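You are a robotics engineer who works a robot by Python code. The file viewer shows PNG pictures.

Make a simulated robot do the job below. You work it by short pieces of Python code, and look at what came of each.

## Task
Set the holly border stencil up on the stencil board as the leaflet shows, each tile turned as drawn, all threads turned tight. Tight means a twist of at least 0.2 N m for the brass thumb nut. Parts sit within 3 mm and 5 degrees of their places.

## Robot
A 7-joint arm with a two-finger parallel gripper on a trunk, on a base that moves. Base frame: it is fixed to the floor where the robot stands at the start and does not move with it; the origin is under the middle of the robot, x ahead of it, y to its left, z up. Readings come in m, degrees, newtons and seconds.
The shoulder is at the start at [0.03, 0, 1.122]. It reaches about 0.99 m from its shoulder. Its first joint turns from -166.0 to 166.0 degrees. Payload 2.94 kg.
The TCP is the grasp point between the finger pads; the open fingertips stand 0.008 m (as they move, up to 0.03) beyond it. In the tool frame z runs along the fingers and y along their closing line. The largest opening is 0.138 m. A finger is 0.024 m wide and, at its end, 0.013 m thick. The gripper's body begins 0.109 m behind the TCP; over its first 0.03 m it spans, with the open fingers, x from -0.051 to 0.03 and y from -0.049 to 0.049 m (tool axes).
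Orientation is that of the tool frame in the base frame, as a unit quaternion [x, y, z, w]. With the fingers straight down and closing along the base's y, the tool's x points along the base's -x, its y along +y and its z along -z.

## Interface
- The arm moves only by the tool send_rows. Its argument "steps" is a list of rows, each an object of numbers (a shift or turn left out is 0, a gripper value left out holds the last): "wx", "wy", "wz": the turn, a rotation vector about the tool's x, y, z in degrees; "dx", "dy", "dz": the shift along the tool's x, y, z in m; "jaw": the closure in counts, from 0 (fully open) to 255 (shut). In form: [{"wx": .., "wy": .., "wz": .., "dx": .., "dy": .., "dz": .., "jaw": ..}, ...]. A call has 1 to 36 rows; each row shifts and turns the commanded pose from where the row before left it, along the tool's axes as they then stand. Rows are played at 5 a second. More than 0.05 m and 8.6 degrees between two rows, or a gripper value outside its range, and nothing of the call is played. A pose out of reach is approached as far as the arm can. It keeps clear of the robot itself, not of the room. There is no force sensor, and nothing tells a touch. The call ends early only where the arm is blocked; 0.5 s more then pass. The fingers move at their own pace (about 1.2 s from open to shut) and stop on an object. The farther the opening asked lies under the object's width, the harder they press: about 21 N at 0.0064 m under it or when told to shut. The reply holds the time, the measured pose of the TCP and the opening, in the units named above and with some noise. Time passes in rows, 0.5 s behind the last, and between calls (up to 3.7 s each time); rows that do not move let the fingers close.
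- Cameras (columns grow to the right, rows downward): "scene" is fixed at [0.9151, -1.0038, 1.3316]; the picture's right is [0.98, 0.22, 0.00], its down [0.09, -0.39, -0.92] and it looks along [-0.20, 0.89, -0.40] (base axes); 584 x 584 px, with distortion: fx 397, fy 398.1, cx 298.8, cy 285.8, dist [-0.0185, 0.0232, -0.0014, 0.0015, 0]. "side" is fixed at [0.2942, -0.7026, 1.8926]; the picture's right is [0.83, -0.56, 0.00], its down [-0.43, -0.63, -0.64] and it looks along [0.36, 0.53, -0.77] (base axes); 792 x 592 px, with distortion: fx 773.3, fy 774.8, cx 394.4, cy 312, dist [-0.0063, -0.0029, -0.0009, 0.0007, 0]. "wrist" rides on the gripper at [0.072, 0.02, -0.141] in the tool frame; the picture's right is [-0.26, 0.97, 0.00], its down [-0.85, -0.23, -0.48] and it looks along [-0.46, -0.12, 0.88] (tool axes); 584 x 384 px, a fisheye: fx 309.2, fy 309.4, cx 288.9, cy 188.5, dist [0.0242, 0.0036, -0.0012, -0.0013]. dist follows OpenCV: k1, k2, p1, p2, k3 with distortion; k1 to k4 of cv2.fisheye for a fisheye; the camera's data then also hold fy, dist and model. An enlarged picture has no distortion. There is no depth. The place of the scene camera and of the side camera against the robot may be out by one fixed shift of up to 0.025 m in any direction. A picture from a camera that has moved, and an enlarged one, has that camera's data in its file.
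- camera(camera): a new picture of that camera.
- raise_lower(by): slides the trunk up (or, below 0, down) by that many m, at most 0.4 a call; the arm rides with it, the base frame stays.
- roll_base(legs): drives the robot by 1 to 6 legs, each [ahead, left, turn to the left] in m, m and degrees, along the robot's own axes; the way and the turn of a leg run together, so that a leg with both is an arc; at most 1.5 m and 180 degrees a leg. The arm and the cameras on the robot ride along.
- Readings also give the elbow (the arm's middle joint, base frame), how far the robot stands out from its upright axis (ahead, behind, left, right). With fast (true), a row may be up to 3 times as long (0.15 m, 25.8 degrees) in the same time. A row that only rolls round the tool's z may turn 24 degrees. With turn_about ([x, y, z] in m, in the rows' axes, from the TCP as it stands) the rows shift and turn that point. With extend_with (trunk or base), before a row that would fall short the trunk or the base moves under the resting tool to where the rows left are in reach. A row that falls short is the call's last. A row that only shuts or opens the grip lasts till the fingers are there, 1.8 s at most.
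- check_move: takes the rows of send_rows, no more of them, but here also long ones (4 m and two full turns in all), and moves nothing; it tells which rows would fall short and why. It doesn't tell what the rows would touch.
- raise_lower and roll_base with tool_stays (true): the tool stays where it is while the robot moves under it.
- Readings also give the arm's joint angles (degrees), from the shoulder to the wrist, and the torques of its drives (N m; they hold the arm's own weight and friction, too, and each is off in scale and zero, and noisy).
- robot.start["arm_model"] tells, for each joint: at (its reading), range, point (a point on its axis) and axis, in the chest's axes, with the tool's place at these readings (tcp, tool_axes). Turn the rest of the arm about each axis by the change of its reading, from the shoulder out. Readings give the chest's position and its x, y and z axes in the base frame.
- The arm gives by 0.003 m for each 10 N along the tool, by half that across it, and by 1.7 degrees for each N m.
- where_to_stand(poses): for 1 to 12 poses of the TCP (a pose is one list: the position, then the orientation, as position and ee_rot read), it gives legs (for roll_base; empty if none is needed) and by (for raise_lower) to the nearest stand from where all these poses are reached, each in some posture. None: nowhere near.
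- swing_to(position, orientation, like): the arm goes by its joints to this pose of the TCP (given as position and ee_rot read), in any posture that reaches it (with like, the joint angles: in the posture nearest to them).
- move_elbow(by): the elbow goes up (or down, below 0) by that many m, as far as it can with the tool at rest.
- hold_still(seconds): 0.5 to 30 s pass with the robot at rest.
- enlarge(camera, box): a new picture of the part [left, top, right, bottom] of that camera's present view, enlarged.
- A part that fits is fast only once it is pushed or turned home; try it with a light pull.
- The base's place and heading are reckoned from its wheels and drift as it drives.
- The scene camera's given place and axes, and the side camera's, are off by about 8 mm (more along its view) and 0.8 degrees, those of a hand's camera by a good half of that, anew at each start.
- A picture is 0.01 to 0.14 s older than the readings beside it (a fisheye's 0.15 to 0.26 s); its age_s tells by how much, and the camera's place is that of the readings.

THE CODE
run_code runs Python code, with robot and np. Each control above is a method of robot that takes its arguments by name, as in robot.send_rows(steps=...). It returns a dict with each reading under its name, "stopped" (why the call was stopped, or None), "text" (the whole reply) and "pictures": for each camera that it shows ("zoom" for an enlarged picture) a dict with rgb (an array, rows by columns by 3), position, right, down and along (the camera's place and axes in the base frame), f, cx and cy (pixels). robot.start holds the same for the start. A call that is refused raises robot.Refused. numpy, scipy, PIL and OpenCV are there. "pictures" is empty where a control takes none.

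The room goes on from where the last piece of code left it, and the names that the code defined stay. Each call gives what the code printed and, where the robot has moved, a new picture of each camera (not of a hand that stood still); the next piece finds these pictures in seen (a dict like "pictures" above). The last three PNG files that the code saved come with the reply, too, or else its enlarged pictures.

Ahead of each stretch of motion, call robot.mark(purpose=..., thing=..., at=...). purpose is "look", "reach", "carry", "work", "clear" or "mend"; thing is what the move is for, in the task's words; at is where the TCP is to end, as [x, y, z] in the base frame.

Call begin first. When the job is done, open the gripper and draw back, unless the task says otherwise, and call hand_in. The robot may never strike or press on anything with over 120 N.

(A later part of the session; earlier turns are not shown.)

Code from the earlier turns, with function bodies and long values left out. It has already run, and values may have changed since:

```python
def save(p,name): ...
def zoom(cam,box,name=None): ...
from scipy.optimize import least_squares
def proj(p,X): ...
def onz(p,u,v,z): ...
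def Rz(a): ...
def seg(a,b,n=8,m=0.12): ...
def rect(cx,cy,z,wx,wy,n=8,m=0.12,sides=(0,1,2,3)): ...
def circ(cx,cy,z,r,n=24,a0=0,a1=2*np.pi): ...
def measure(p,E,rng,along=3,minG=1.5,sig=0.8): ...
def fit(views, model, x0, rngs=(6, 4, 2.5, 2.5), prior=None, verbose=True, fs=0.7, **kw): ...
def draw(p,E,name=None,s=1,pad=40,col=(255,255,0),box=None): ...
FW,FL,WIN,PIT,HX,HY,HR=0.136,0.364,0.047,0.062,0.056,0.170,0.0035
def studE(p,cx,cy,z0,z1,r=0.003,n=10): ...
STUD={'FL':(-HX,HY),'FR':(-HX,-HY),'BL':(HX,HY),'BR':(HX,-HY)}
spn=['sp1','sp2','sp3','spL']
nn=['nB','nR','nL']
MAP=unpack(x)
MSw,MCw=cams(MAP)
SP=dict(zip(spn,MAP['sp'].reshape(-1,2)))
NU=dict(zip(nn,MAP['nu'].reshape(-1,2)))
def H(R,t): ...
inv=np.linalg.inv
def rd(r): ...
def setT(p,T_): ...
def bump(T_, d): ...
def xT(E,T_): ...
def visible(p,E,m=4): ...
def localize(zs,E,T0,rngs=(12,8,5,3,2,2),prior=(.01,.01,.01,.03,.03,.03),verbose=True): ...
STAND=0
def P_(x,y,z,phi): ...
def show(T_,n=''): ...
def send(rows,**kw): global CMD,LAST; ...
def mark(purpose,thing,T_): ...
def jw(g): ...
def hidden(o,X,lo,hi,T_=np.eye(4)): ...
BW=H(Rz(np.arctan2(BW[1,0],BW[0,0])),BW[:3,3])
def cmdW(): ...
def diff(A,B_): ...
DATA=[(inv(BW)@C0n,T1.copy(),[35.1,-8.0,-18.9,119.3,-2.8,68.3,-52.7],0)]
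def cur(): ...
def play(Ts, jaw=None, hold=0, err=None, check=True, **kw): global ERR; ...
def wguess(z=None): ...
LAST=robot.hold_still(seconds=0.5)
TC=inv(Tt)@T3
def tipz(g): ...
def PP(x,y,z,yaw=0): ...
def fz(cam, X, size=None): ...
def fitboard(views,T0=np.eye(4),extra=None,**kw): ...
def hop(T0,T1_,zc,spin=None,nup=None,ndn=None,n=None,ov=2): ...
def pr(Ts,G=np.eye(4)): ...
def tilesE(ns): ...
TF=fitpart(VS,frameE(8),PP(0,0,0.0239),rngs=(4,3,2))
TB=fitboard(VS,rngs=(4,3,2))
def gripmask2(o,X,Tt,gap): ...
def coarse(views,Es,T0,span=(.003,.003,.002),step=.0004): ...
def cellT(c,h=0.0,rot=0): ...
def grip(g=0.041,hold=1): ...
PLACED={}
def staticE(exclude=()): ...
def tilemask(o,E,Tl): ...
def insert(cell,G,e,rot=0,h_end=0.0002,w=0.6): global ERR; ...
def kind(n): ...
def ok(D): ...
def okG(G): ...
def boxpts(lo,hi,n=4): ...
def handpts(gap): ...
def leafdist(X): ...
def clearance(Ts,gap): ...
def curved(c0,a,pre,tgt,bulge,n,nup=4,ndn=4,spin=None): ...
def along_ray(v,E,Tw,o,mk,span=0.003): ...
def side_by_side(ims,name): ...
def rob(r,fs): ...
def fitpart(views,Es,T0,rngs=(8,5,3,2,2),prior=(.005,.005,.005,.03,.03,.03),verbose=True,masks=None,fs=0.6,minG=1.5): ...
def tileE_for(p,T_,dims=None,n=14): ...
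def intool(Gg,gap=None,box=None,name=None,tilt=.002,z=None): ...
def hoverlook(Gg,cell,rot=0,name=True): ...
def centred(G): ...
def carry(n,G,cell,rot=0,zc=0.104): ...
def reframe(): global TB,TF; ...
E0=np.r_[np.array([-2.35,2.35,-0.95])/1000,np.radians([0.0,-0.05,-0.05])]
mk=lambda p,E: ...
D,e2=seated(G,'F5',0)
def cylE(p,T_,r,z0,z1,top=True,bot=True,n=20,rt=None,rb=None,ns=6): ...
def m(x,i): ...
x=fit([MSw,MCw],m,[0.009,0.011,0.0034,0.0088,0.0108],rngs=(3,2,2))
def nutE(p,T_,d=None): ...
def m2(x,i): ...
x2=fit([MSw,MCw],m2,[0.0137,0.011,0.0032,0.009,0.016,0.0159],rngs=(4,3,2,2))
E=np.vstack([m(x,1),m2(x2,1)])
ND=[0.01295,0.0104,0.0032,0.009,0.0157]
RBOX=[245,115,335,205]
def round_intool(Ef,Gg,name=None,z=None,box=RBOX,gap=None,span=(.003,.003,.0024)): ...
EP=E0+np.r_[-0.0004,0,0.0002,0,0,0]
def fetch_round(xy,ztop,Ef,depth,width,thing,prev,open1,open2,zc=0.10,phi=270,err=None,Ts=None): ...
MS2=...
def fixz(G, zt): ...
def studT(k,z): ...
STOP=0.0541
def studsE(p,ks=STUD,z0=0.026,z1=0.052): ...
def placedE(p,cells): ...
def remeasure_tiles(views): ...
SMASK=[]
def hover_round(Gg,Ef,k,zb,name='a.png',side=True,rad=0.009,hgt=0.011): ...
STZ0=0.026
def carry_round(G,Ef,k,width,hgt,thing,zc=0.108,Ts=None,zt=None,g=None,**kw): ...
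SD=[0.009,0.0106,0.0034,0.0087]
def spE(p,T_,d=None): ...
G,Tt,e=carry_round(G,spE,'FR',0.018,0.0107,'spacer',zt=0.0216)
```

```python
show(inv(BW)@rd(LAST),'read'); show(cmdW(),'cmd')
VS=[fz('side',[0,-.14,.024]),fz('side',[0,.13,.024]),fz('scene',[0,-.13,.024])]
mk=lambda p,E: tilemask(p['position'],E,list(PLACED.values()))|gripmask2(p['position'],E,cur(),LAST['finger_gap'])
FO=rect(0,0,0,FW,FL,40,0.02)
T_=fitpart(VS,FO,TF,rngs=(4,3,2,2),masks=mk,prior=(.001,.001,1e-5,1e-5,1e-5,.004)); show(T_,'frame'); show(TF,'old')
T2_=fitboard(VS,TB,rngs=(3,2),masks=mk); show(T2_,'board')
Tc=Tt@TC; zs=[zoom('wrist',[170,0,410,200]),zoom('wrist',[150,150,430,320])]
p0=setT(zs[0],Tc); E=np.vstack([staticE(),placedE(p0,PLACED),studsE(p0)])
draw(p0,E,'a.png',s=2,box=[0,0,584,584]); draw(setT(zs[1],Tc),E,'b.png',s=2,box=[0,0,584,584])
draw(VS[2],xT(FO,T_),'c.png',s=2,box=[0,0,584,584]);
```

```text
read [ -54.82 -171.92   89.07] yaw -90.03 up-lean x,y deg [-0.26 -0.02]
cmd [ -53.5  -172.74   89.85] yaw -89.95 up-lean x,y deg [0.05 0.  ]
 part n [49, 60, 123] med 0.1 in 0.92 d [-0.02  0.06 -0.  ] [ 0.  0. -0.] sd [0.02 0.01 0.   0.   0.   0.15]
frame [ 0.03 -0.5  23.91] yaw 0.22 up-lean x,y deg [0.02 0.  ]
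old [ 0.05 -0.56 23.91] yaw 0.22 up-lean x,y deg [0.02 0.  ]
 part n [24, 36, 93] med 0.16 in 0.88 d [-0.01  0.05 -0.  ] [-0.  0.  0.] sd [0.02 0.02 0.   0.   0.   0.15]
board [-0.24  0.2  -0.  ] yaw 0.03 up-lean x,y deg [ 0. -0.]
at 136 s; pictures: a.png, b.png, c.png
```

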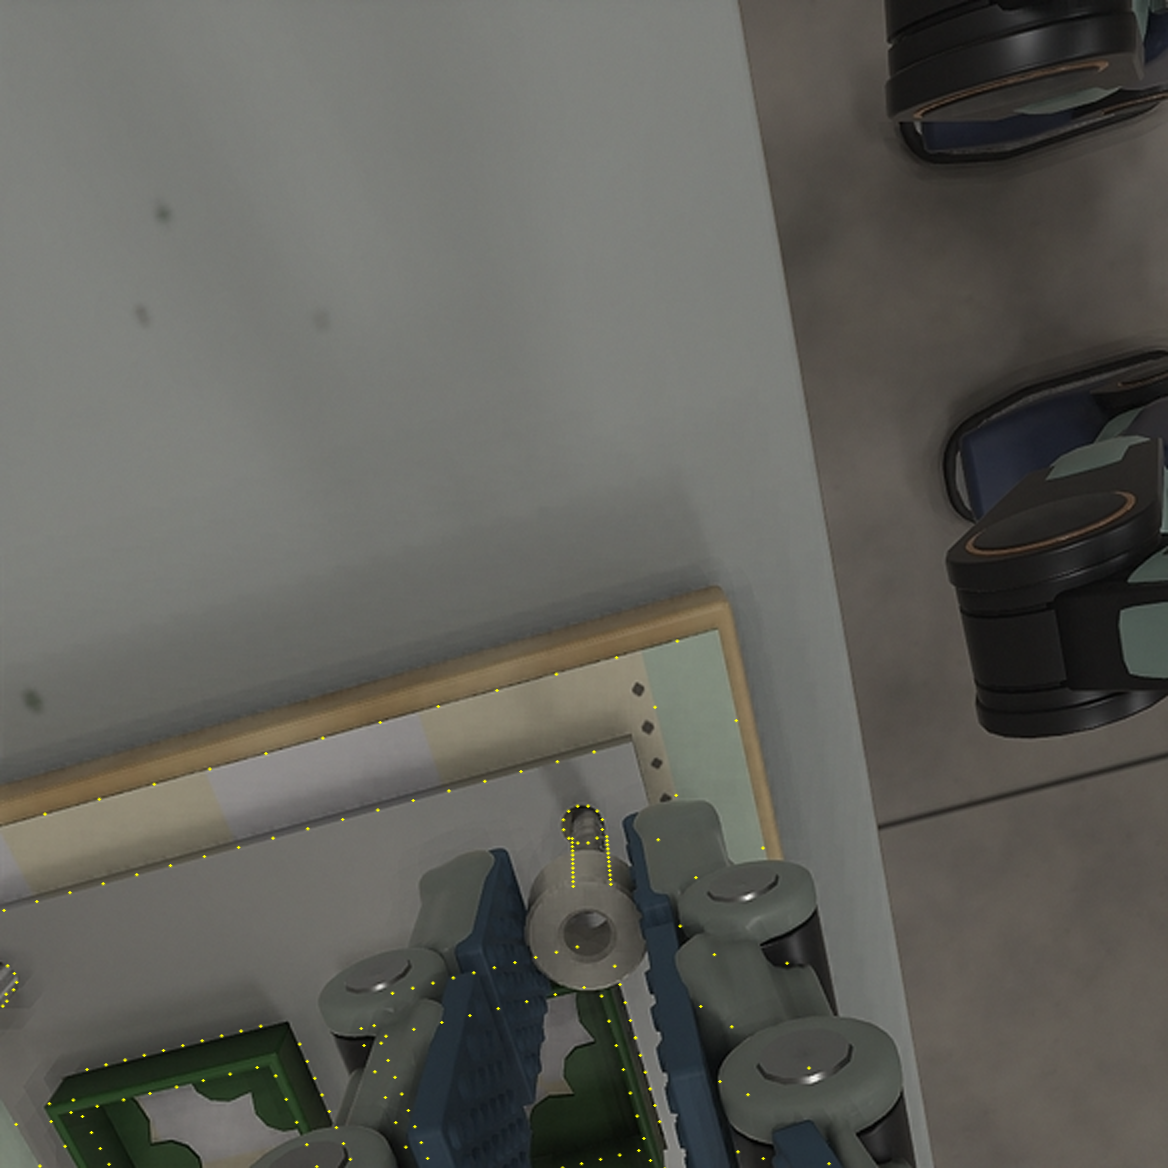

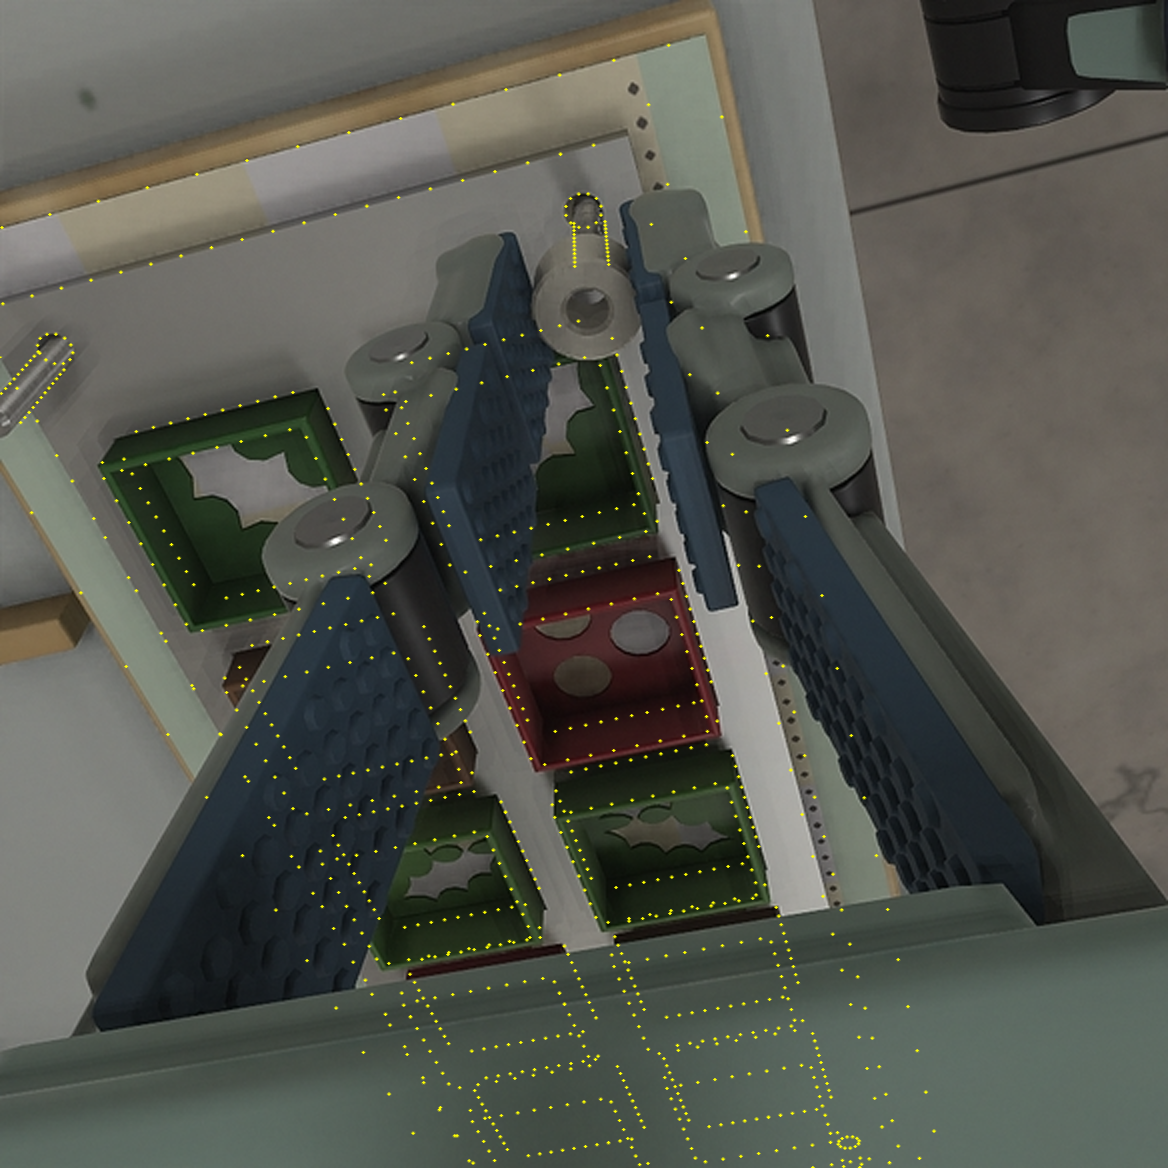

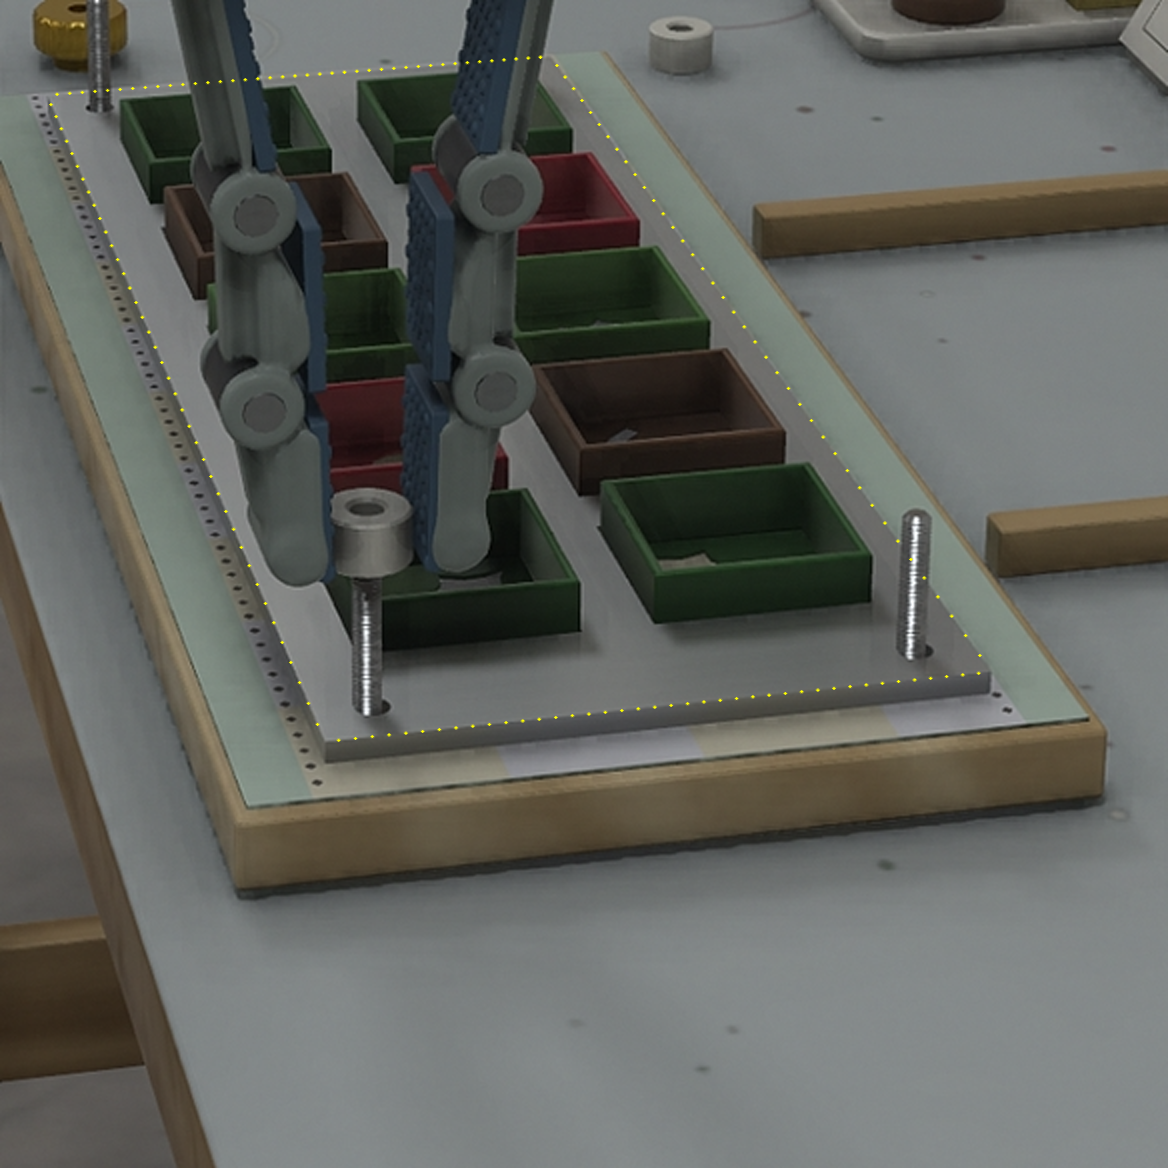

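```python
TF=T_; TB=T2_
def spE(p,T_,d=None):
    r,h_=0.009,0.0106
    o=(inv(T_)@np.r_[p['position'],1])[:3]; a=np.arctan2(o[1],o[0])
    E=[cylE(p,T_,r,-h_+.0002,-.0002,rt=r-0.00015,rb=r-0.00015)]
    if p.get('cam'): E.append(circ(0,0,-0.0007,0.00345,10,a+np.pi/2+.3,a+3*np.pi/2-.1)); E.append(circ(0,0,0,0.00415,10,a-np.pi/2+.3,a+np.pi/2-.1))
    else: E+= [circ(0,0,-0.0007,0.00345,20),circ(0,0,0,0.00415,20)]
    return np.vstack(E)
def dense_static():
    pw,pl=MAP['bd'][1:3]; z=MAP['bd'][0]; E=[rect(0,0,z,pw,pl,70,0.01)]
    for sx in(-1,1): E.append(seg([sx*.072,-.194,z],[sx*.072,.194,z],70,0.0))
    return np.vstack([xT(np.vstack(E),TB),xT(rect(0,0,0,FW,FL,60,0.01),TF)])
def jointfit(wviews,Estat,pviews,Ef,G0,T0,gprior,rngs=(6,4,3,2,2),occ=None,tprior=(.0007,.0007,.0007,.003,.003,.003)):
    # wviews: wrist zooms (static edges); pviews: views of the held part (wrist zooms have no 'cam')
    gap=LAST['finger_gap']
    def cam(p,Tt): return p if p.get('cam') else setT(p,Tt@TC)
    Ss=[Estat[visible(cam(p,T0),Estat)] for p in wviews]
    Ps=[]
    for p in pviews:
        q=cam(p,T0); e=Ef(q,T0@G0); ew=xT(e,T0@G0); m=visible(q,ew)&~gripmask2(q['position'],ew,T0,gap)
        if occ is not None: m&=~occ(q,ew)
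        Ps.append(e[m])
    keep=[i for i,e in enumerate(Ps) if len(e)>0]; pviews=[pviews[i] for i in keep]; Ps=[Ps[i] for i in keep]
    def items(x):
        Tt=bump(T0,x[:6]); Tp=Tt@bump(G0,x[6:])
        return [(cam(p,Tt),e) for p,e in zip(wviews,Ss)]+[(cam(p,Tt),xT(e,Tp)) for p,e in zip(pviews,Ps)]
    x=np.zeros(12); pri=np.r_[tprior,gprior]
    for rng in rngs:
        ms=[measure(p,e,rng,sig=max(0.8,rng/8)) for p,e in items(x)]
        raw=lambda x:[((proj(p,e[:,:3])-q)*n).sum(1)[ok] for (p,e),(q,n,ok) in zip(items(x),ms)]
        s=least_squares(lambda x:np.r_[0.6*rob(np.concatenate(raw(x)),max(0.7,rng/4)),x/pri],x,x_scale=1e-3); x=s.x
    print(' joint n',[int(m[2].sum()) for m in ms],'med',[round(float(np.median(np.abs(r))),2) if len(r) else None for r in raw(x)],'tool d',(x[:3]*1000).round(2),np.degrees(x[3:6]).round(2),'G d',(x[6:9]*1000).round(2),np.degrees(x[9:]).round(2))
    return bump(T0,x[:6]),bump(G0,x[6:])
def hover_round(Gg,Ef,k,zb,name='a.png',rad=0.009,hgt=0.011,side=True):
    gap=LAST['finger_gap']; z=zoom('wrist',RBOX); T0=cur()
    G_,_=round_intool(Ef,Gg,z=setT(z,TC),span=(.002,.001,0)); G_=fixz(G_,Gg[2,3]); G_[:3,:3]=Gg[:3,:3]
    zs=[z,zoom('wrist',[150,40,430,230])]; p0=setT(z,T0@TC); o=p0['position']
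    E1=dense_static(); E1=E1[~tilemask(o,E1,list(PLACED.values()))]
    E=np.vstack([E1,studsE(p0,z0=STZ0)])
    m=gripmask2(o,E,T0,gap)|hidden(o,E,[-rad-.001,-rad-.001,-hgt-.001],[rad+.001,rad+.001,.001],T0@G_)
    for lo,hi,T_ in SMASK: m|=hidden(o,E,lo,hi,T_)
    E=E[~m]; Tw=T0@G_
    vs=[fz('scene',Tw[:3,3],0.7)]+([fz('side',Tw[:3,3],0.7)] if side else [])
    Tt,G_=jointfit(zs,E,[z]+vs,Ef,G_,T0,(.001,.0003,.001,.002,.003,1e-5))
    e=diff(Tt,cmdW()); DATA.append((cmdW(),Tt@TC,LAST['joint angles'],STAND)); print(' seen-cmd',(e[:3]*1000).round(2),np.degrees(e[3:]).round(2))
    T2_=Tt@G_; show(inv(studT(k,zb))@T2_,'vs stud'); show(G_,'in tool')
    allv=[setT(z,Tt@TC)]+vs
    side_by_side([draw(p,np.vstack([xT(Ef(p,T2_),T2_),studsE(p,[k],z0=STZ0)]),s=3 if p.get('cam') else 1,pad=45 if p.get('cam') else 150) for p in allv],name)
    return G_,Tt,e
G0=H(Rz(-np.pi/2)@np.diag([1,-1,-1.]),[-0.0005,0.0003,0.0216])
G,Tt,e=hover_round(G0,spE,'FR',STOP+0.0107)
```

```text
part n [75] med 0.52 in 0.83 d [ 0.91  0.28 -1.95] [-0.03  0.09 -0.  ] sd [0.05 0.02 0.12 0.76 0.75 0.  ]
 joint n [29, 183, 73, 54] med [0.22, 0.22, 0.55, 0.41] tool d [ 0.33  0.19 -0.73] [ 0.05 -0.11 -0.03] G d [ 0.13  0.01 -0.36] [ 0.   -0.01 -0.  ]
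 seen-cmd [-2.02  2.54 -1.68] [ 0.05 -0.16 -0.08]
vs stud [0.39 0.47 2.13] yaw -0.03 up-lean x,y deg [-0.11 -0.05]
in tool [-0.82  0.27 21.24] yaw -90.00 up-lean x,y deg [-0.01 -0.  ]
at 136 s; pictures: a.png
```

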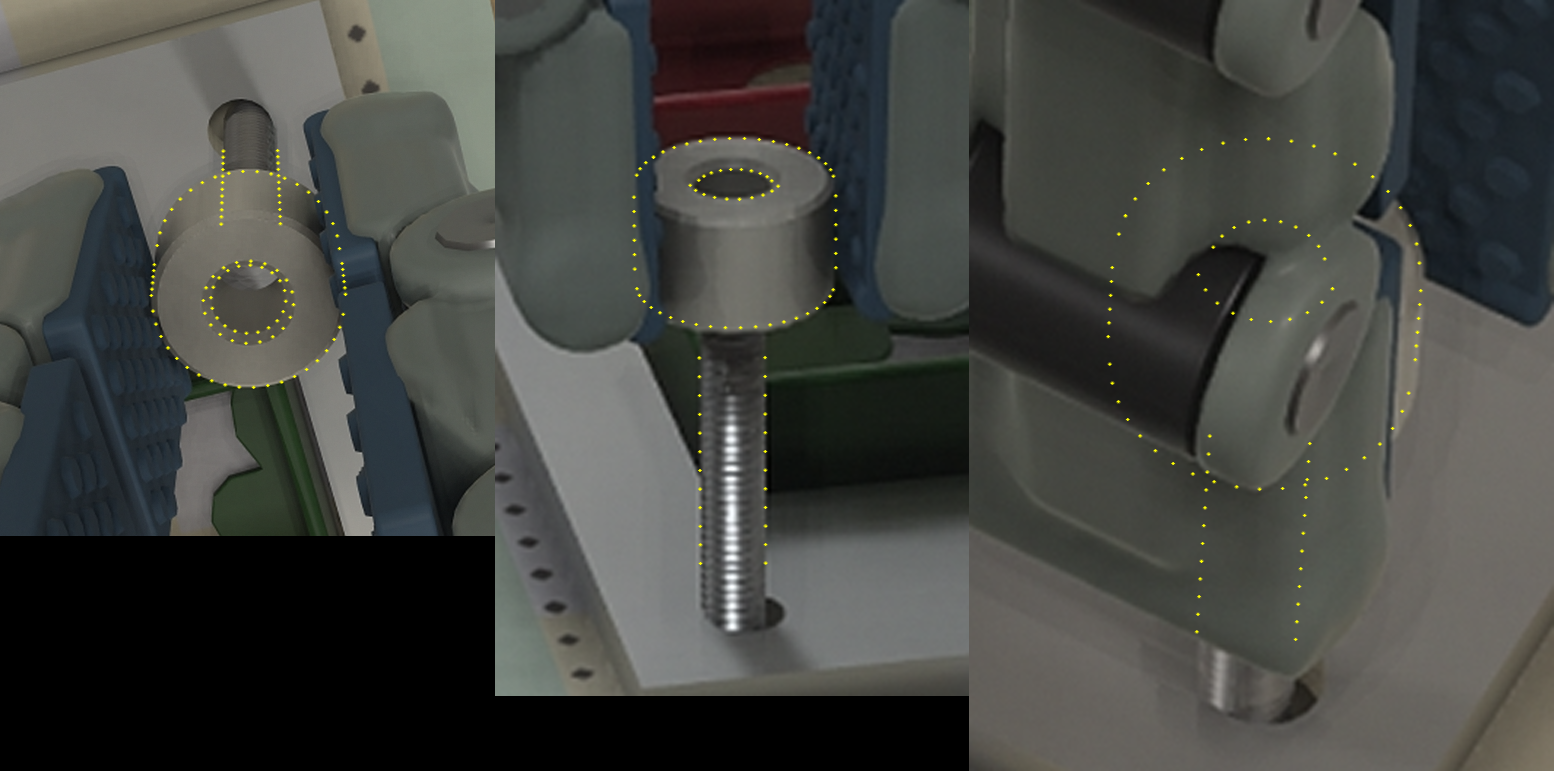

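```python
def down_stud(k,G,e,z_from,z_to,w=0.3,entry=(0.001,-0.001,-0.004)):
    global ERR
    ERR=E0*(1-w)+e*w
    zs=[z_from+d for d in entry]; rest=zs[-1]-z_to; n=int(np.ceil(rest/0.008))+1
    zs+=[zs[-1]-rest*s for s in np.sin(np.linspace(0,np.pi/2,n+1)[1:])]
    return play([studT(k,z)@inv(G) for z in zs],hold=2)
ZSP=0.0239+0.0107
r=down_stud('FR',G,e,STOP+0.0107,ZSP+0.0004)
G2,Tt,e2=hover_round(G,spE,'FR',ZSP)
```

```text
t 138.1 rows 10 stopped None gap 0.0173 read-cmd mm [-0.5  1.5  0.1] q [18.0, 13.9, 23.5, 135.2, -10.2, 32.2, -76.2] tq [0.48, -10.68, 0.42, -5.92, 0.01, -0.06, 0.0] trunk [-0.343, 0.111]
 part n [69] med 0.52 in 0.77 d [ 0.47 -0.03 -1.19] [0.   0.03 0.  ] sd [0.06 0.02 0.13 0.77 0.76 0.  ]
 joint n [42, 133, 69, 54] med [0.3, 0.2, 0.65, 0.26] tool d [ 0.58 -0.07 -0.51] [-0.   -0.05  0.01] G d [ 0.27  0.07 -0.57] [0.   0.02 0.  ]
 seen-cmd [-1.67  2.33 -1.68] [ 0.01 -0.13 -0.05]
vs stud [ 0.49 -0.39  0.45] yaw 0.01 up-lean x,y deg [-0.05  0.03]
in tool [-0.51  0.37 20.67] yaw -90.00 up-lean x,y deg [ 0.02 -0.  ]
at 138 s; pictures: scene, wrist, side, a.png
```

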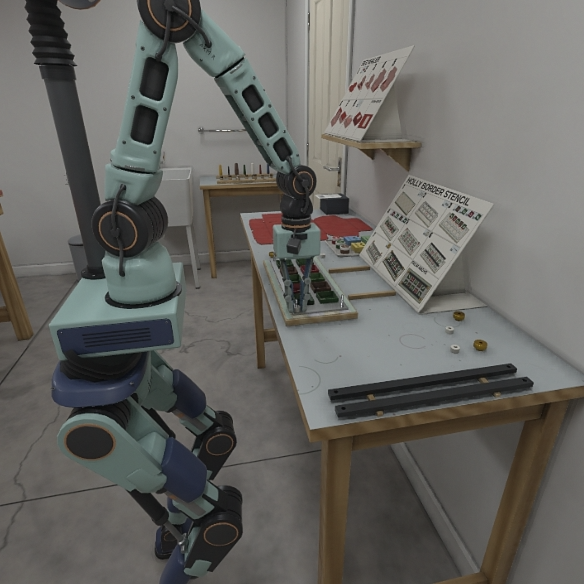

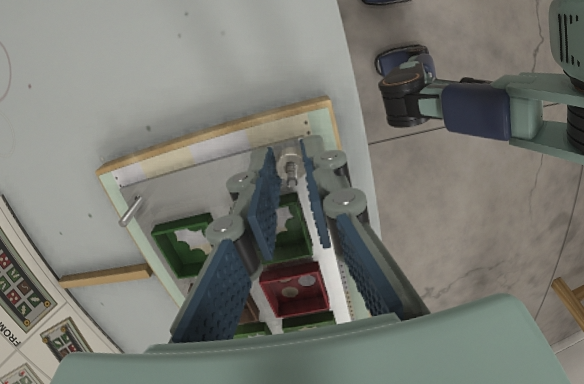

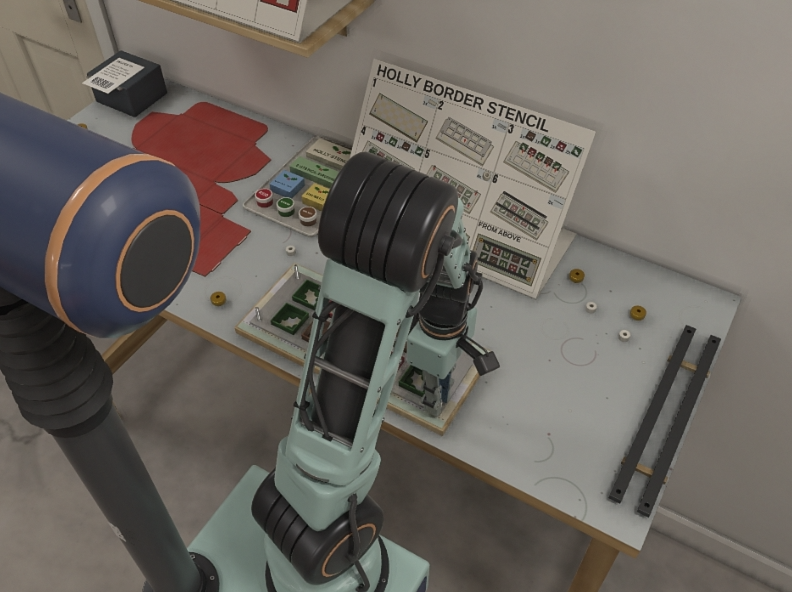

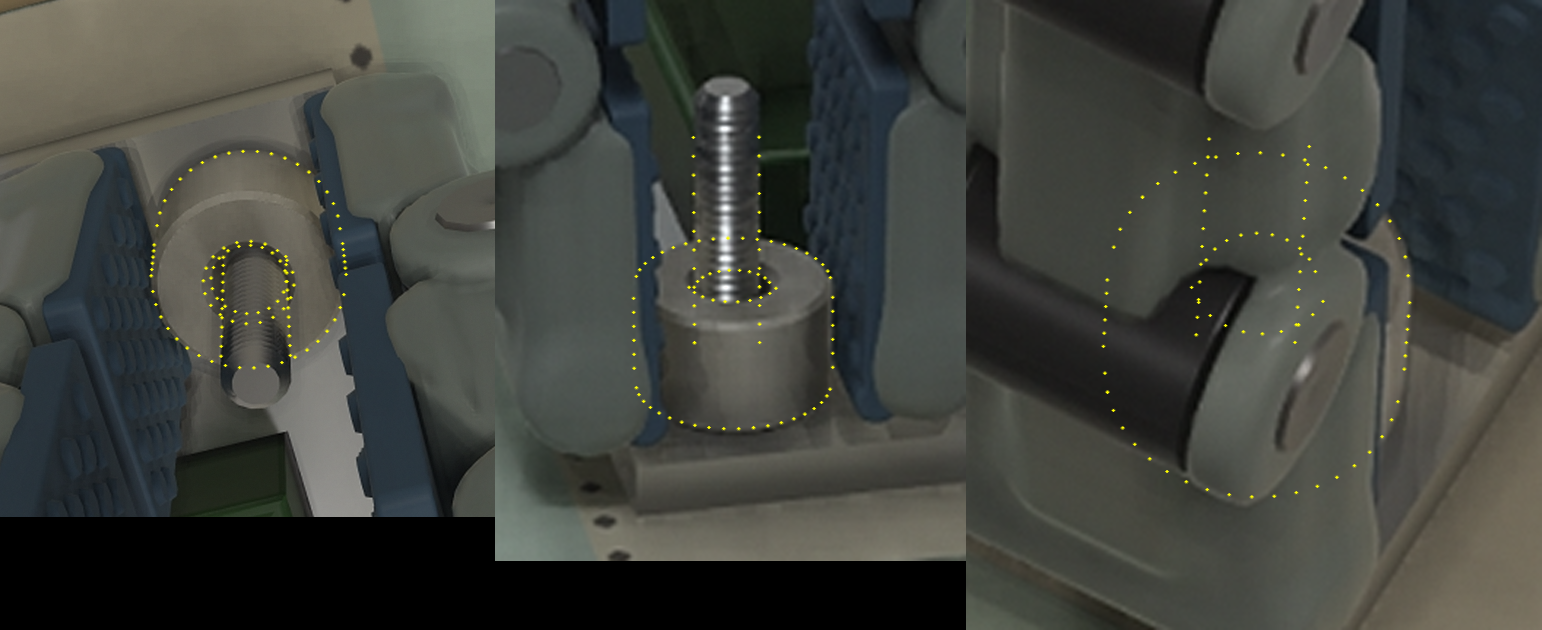

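```python
EP=E0+np.r_[0.0003,0,0,0,0,0]
def okR(G): return np.abs(G[:2,3]).max()<0.003
SMASK.append(([-.0105,-.0105,-.012],[.0105,.0105,.001],studT('FR',ZSP)))
G=fetch_round(SP['sp2'],0.0107,spE,0.0076,0.018,'spacer','spacer',0.030,0.030,zc=0.104)
if okR(G): G,Tt,e=carry_round(G,spE,'BR',0.018,0.0107,'spacer',zt=0.0215)
```

```text
-56 -171 62 | -56 -171 80 | -47 -177 98 | -19 -196 104 | 18 -221 104 | 54 -246 104 | 91 -272 104 | 128 -297 104 | 165 -322 104 | 202 -347 104 | 229 -366 98 | 238 -373 80 | 238 -373 56 | 238 -373 38 | 238 -373 33
 clearance leaflet, wall, shelf mm [110. 146. 418.]
t 138.9 rows 1 stopped None gap 0.0302 read-cmd mm [-0.5  1.4  0.1] q [18.0, 13.9, 23.6, 135.2, -10.2, 32.2, -76.2] tq [0.53, -10.25, 0.62, -5.94, 0.0, -0.01, -0.02] trunk [-0.343, 0.111]
t 142.4 rows 17 stopped None gap 0.0302 read-cmd mm [-1.6  0.1  1.1] q [24.2, 57.2, 15.9, 61.1, -14.7, 63.4, -98.5] tq [0.43, -24.91, 1.42, -8.32, 0.03, -0.16, 0.01] trunk [-0.343, 0.111]
 part n [91] med 0.28 in 0.9 d [ 0.59  0.13 -1.13] [-0.02  0.04  0.  ] sd [0.04 0.01 0.09 0.72 0.75 0.  ]
in tool [ 0.59 -0.47 19.78] yaw -90.00 up-lean x,y deg [0.04 0.02]
wanted [ 0.    0.   21.82] yaw -90.00 up-lean x,y deg [ 0. -0.]
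t 143.5 rows 1 stopped None gap 0.0182 read-cmd mm [-1.6  0.1  1.1] q [24.2, 57.2, 15.9, 61.1, -14.7, 63.4, -98.5] tq [0.3, -24.3, 1.52, -8.67, -0.04, -0.05, 0.0] trunk [-0.343, 0.111]
238 -372 17 | 238 -372 36 | 238 -372 61 | 230 -364 80 | 208 -339 86 | 177 -305 86 | 147 -271 86 | 117 -237 86 | 86 -204 86 | 63 -178 82 | 56 -170 72 | 56 -170 67
t 146.5 rows 14 stopped None gap 0.0182 read-cmd mm [-2.6  0.6 -0.1] q [14.5, 23.4, 20.9, 112.9, -11.5, 45.7, -76.9] tq [0.01, -14.36, 0.84, -7.57, -0.09, 0.0, -0.02] trunk [-0.343, 0.111]
 part n [76] med 0.39 in 0.84 d [ 0.61  0.31 -1.31] [-0.03  0.07 -0.  ] sd [0.05 0.02 0.11 0.76 0.75 0.  ]
 joint n [33, 163, 73, 53, 3] med [0.29, 0.21, 0.55, 0.52, 0.11] tool d [-1.28  0.09 -0.7 ] [ 0.05  0.29 -0.08] G d [ 0.27  0.03 -0.57] [-0.    0.04 -0.  ]
 seen-cmd [-3.63  2.44 -1.65] [ 0.05  0.24 -0.13]
vs stud [-1.47 -0.3   2.37] yaw -0.08 up-lean x,y deg [ 0.29 -0.01]
in tool [ 0.25  0.39 20.93] yaw -90.00 up-lean x,y deg [0.04 0.  ]
at 147 s; pictures: scene, wrist, side, a.png
```

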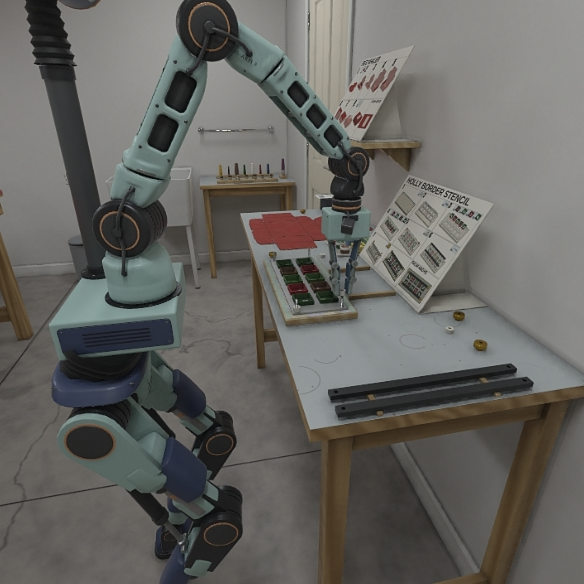

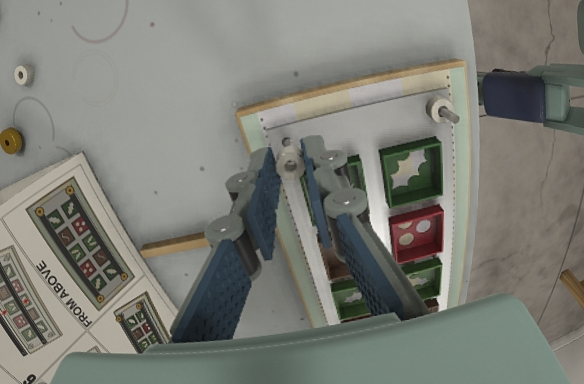

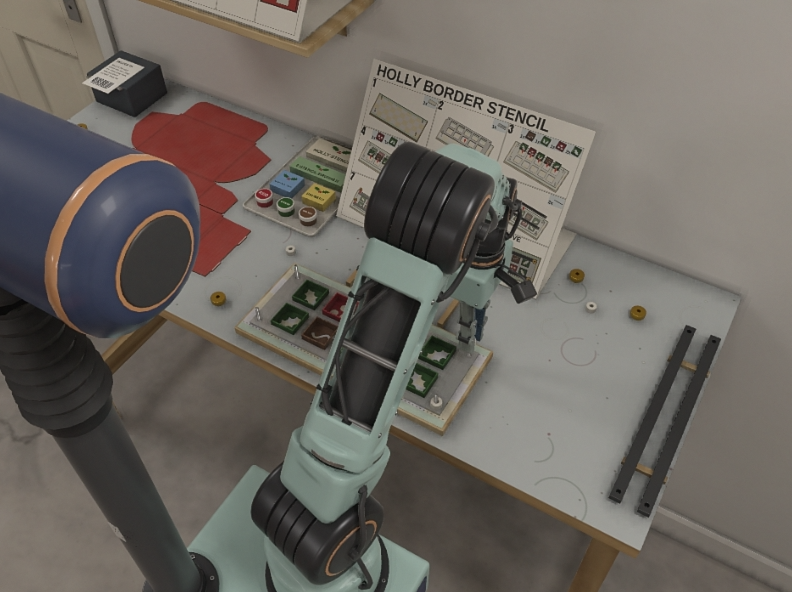

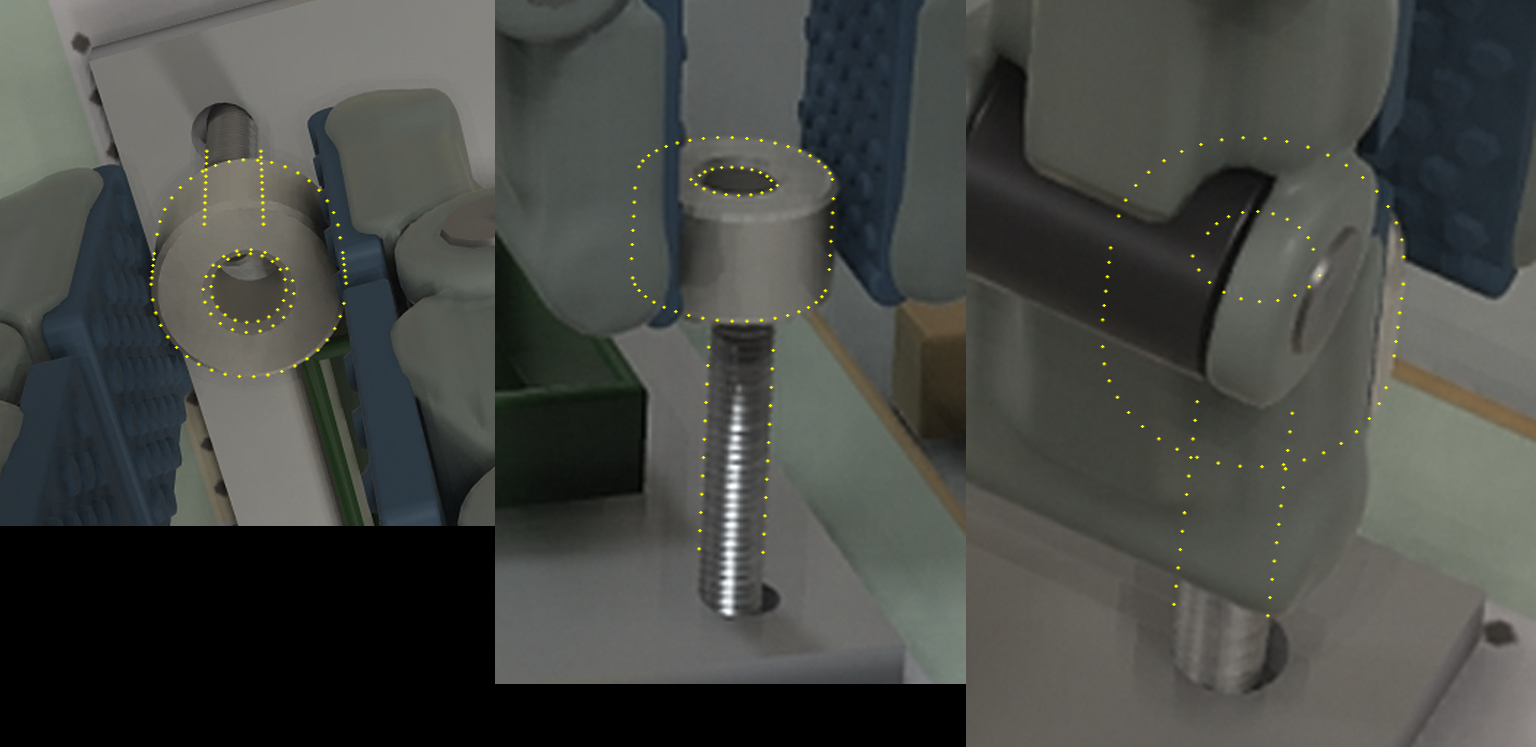

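```python
r=down_stud('BR',G,e,STOP+0.0107,ZSP+0.0005,w=0.5,entry=(0.0012,-0.0008,-0.004))
G2,Tt,e2=hover_round(G,spE,'BR',ZSP)
Dv=inv(studT('BR',ZSP))@Tt@G2
```

```text
t 148.6 rows 10 stopped None gap 0.0182 read-cmd mm [-0.9  0.8  1.4] q [13.3, 27.1, 19.6, 113.7, -13.4, 41.3, -75.2] tq [0.48, -15.17, 1.26, -6.67, 0.02, -0.04, -0.03] trunk [-0.343, 0.111]
 part n [70] med 0.32 in 0.74 d [ 0.41  0.2  -0.54] [ 0.01  0.01 -0.  ] sd [0.05 0.02 0.13 0.77 0.76 0.  ]
 joint n [50, 144, 70, 53, 4] med [0.23, 0.18, 0.4, 0.27, 0.16] tool d [ 0.71  0.03 -0.13] [ 0.   -0.03 -0.13] G d [ 0.08  0.01 -0.18] [ 0.  0. -0.]
 seen-cmd [-2.28  2.43 -1.42] [ 0.03  0.06 -0.22]
vs stud [ 0.67 -0.02  0.56] yaw -0.13 up-lean x,y deg [-0.04  0.  ]
in tool [ 0.3   0.44 20.75] yaw -90.00 up-lean x,y deg [ 0.04 -0.  ]
at 149 s; pictures: scene, wrist, side, a.png
```

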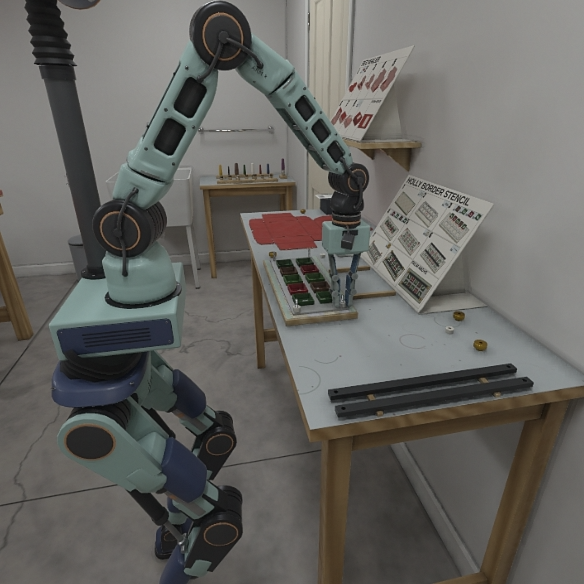

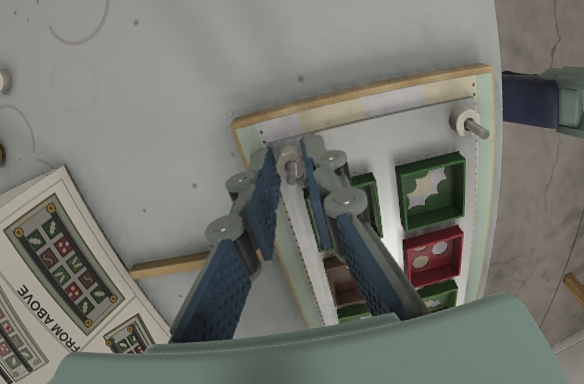

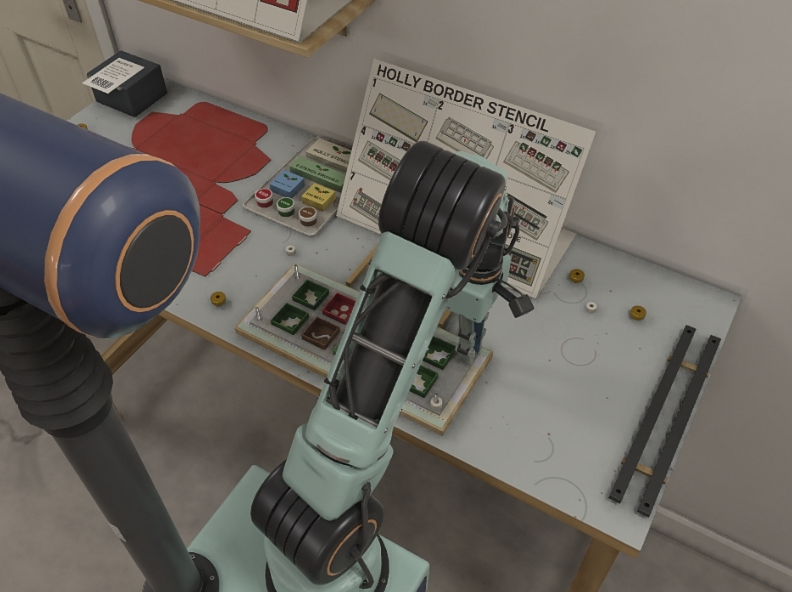

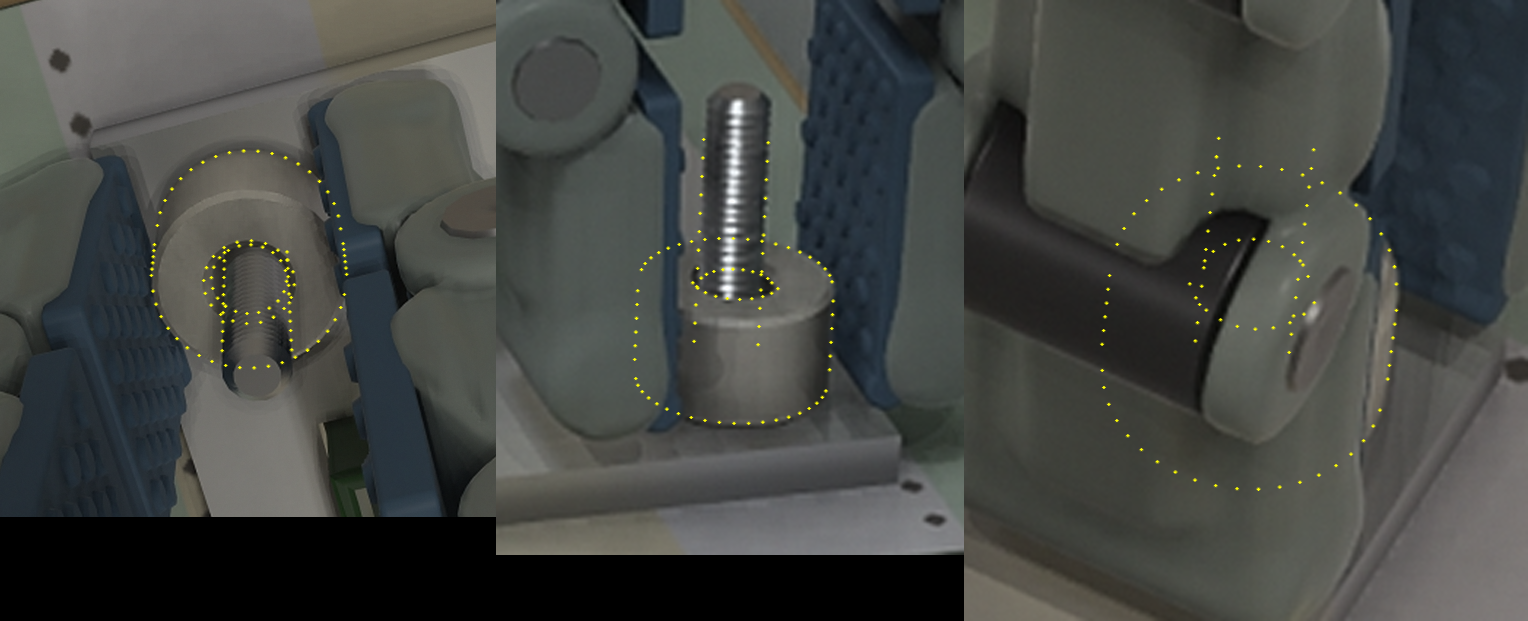

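```python
E0=np.r_[np.array([-2.35,2.4,-1.2])/1000,np.radians([0.0,-0.05,-0.05])]; EP=E0.copy(); EP[2]=-0.001
SMASK.append(([-.0105,-.0105,-.012],[.0105,.0105,.001],studT('BR',ZSP)))
def carry_round(G,Ef,k,width,hgt,thing,zc=0.108,zt=None,g=None,**kw):
    G=fixz(G,zt); G[1,3]=0.00035; G[:3,:3]=Rz(-np.pi/2)@np.diag([1,-1,-1.])
    hov=studT(k,STOP+0.0025+hgt)@inv(G)
    Ts=hop(cur(),hov,zc,ndn=3); pr(Ts,G); assert clearance(Ts,width)>0.015
    grip(width-0.005 if g is None else g,hold=0); mark('carry',thing,hov); play(Ts,hold=2,err=E0)
    return hover_round(G,Ef,k,STOP+hgt,hgt=hgt,rad=width/2,**kw)
G=fetch_round(SP['sp1'],0.0107,spE,0.0076,0.018,'spacer','spacer',0.030,0.030,zc=0.104)
if okR(G): G,Tt,e=carry_round(G,spE,'FL',0.018,0.0107,'spacer',zt=0.0212)
```

```text
56 -170 62 | 56 -170 80 | 65 -175 98 | 92 -191 104 | 127 -213 104 | 163 -235 104 | 198 -257 104 | 234 -279 104 | 260 -296 98 | 269 -301 80 | 269 -301 56 | 269 -301 38 | 269 -301 33
 clearance leaflet, wall, shelf mm [ 35. 115. 367.]
t 149.2 rows 1 stopped None gap 0.0297 read-cmd mm [-1.   1.7 -0.7] q [13.2, 27.2, 19.6, 113.8, -13.5, 41.2, -75.2] tq [0.24, -15.47, 1.24, -6.84, -0.02, -0.02, 0.03] trunk [-0.343, 0.111]
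t 152.3 rows 15 stopped None gap 0.0297 read-cmd mm [-0.5  1.   0.6] q [16.8, 60.5, 16.4, 54.5, -15.5, 66.8, -92.1] tq [0.47, -25.59, 1.53, -8.38, 0.0, -0.11, 0.0] trunk [-0.343, 0.111]
 part n [91] med 0.3 in 0.91 d [ 0.39  0.02 -0.65] [-0.02  0.02  0.  ] sd [0.04 0.01 0.09 0.72 0.75 0.  ]
in tool [-0.21  0.92 20.27] yaw -90.00 up-lean x,y deg [0.02 0.02]
wanted [ 0.    0.   21.82] yaw -90.00 up-lean x,y deg [ 0. -0.]
269 -300 18 | 269 -300 36 | 269 -300 62 | 263 -292 81 | 246 -267 87 | 222 -233 87 | 199 -200 87 | 176 -166 87 | 153 -132 87 | 129 -99 87 | 106 -65 87 | 83 -32 87 | 60 2 87 | 37 36 87 | 13 69 87 | -10 103 87 | -33 137 87 | -51 162 82 | -56 170 72 | -56 170 67
 clearance leaflet, wall, shelf mm [ 33. 115. 196.]
t 153.5 rows 1 stopped None gap 0.0179 read-cmd mm [-0.5  1.   0.6] q [16.8, 60.5, 16.4, 54.5, -15.5, 66.8, -92.1] tq [0.15, -25.19, 1.62, -8.8, -0.01, -0.09, -0.02] trunk [-0.343, 0.111]
t 158.0 rows 22 stopped None gap 0.0179 read-cmd mm [-2.3 -0.5 -1. ] q [-29.0, 30.6, 24.5, 102.5, -15.9, 50.4, -29.1] tq [0.25, -17.31, 1.69, -7.41, 0.0, 0.03, -0.02] trunk [-0.343, 0.111]
 part n [77] med 0.42 in 0.86 d [ 0.22 -0.02 -0.71] [-0.02  0.05 -0.  ] sd [0.05 0.02 0.11 0.75 0.75 0.  ]
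 joint n [9, 125, 75, 57, 25] med [0.45, 0.2, 0.5, 0.33, 0.35] tool d [-0.47 -0.34 -1.15] [ 0.1  -0.12 -0.11] G d [-0.13 -0.06  0.32] [ 0.    0.03 -0.  ]
 seen-cmd [-2.82  2.06 -2.35] [ 0.1  -0.17 -0.16]
vs stud [-0.46 -0.49  1.03] yaw -0.11 up-lean x,y deg [-0.12 -0.07]
in tool [-0.44  0.39 21.52] yaw -90.00 up-lean x,y deg [ 0.03 -0.  ]
at 158 s; pictures: scene, wrist, side, a.png
```

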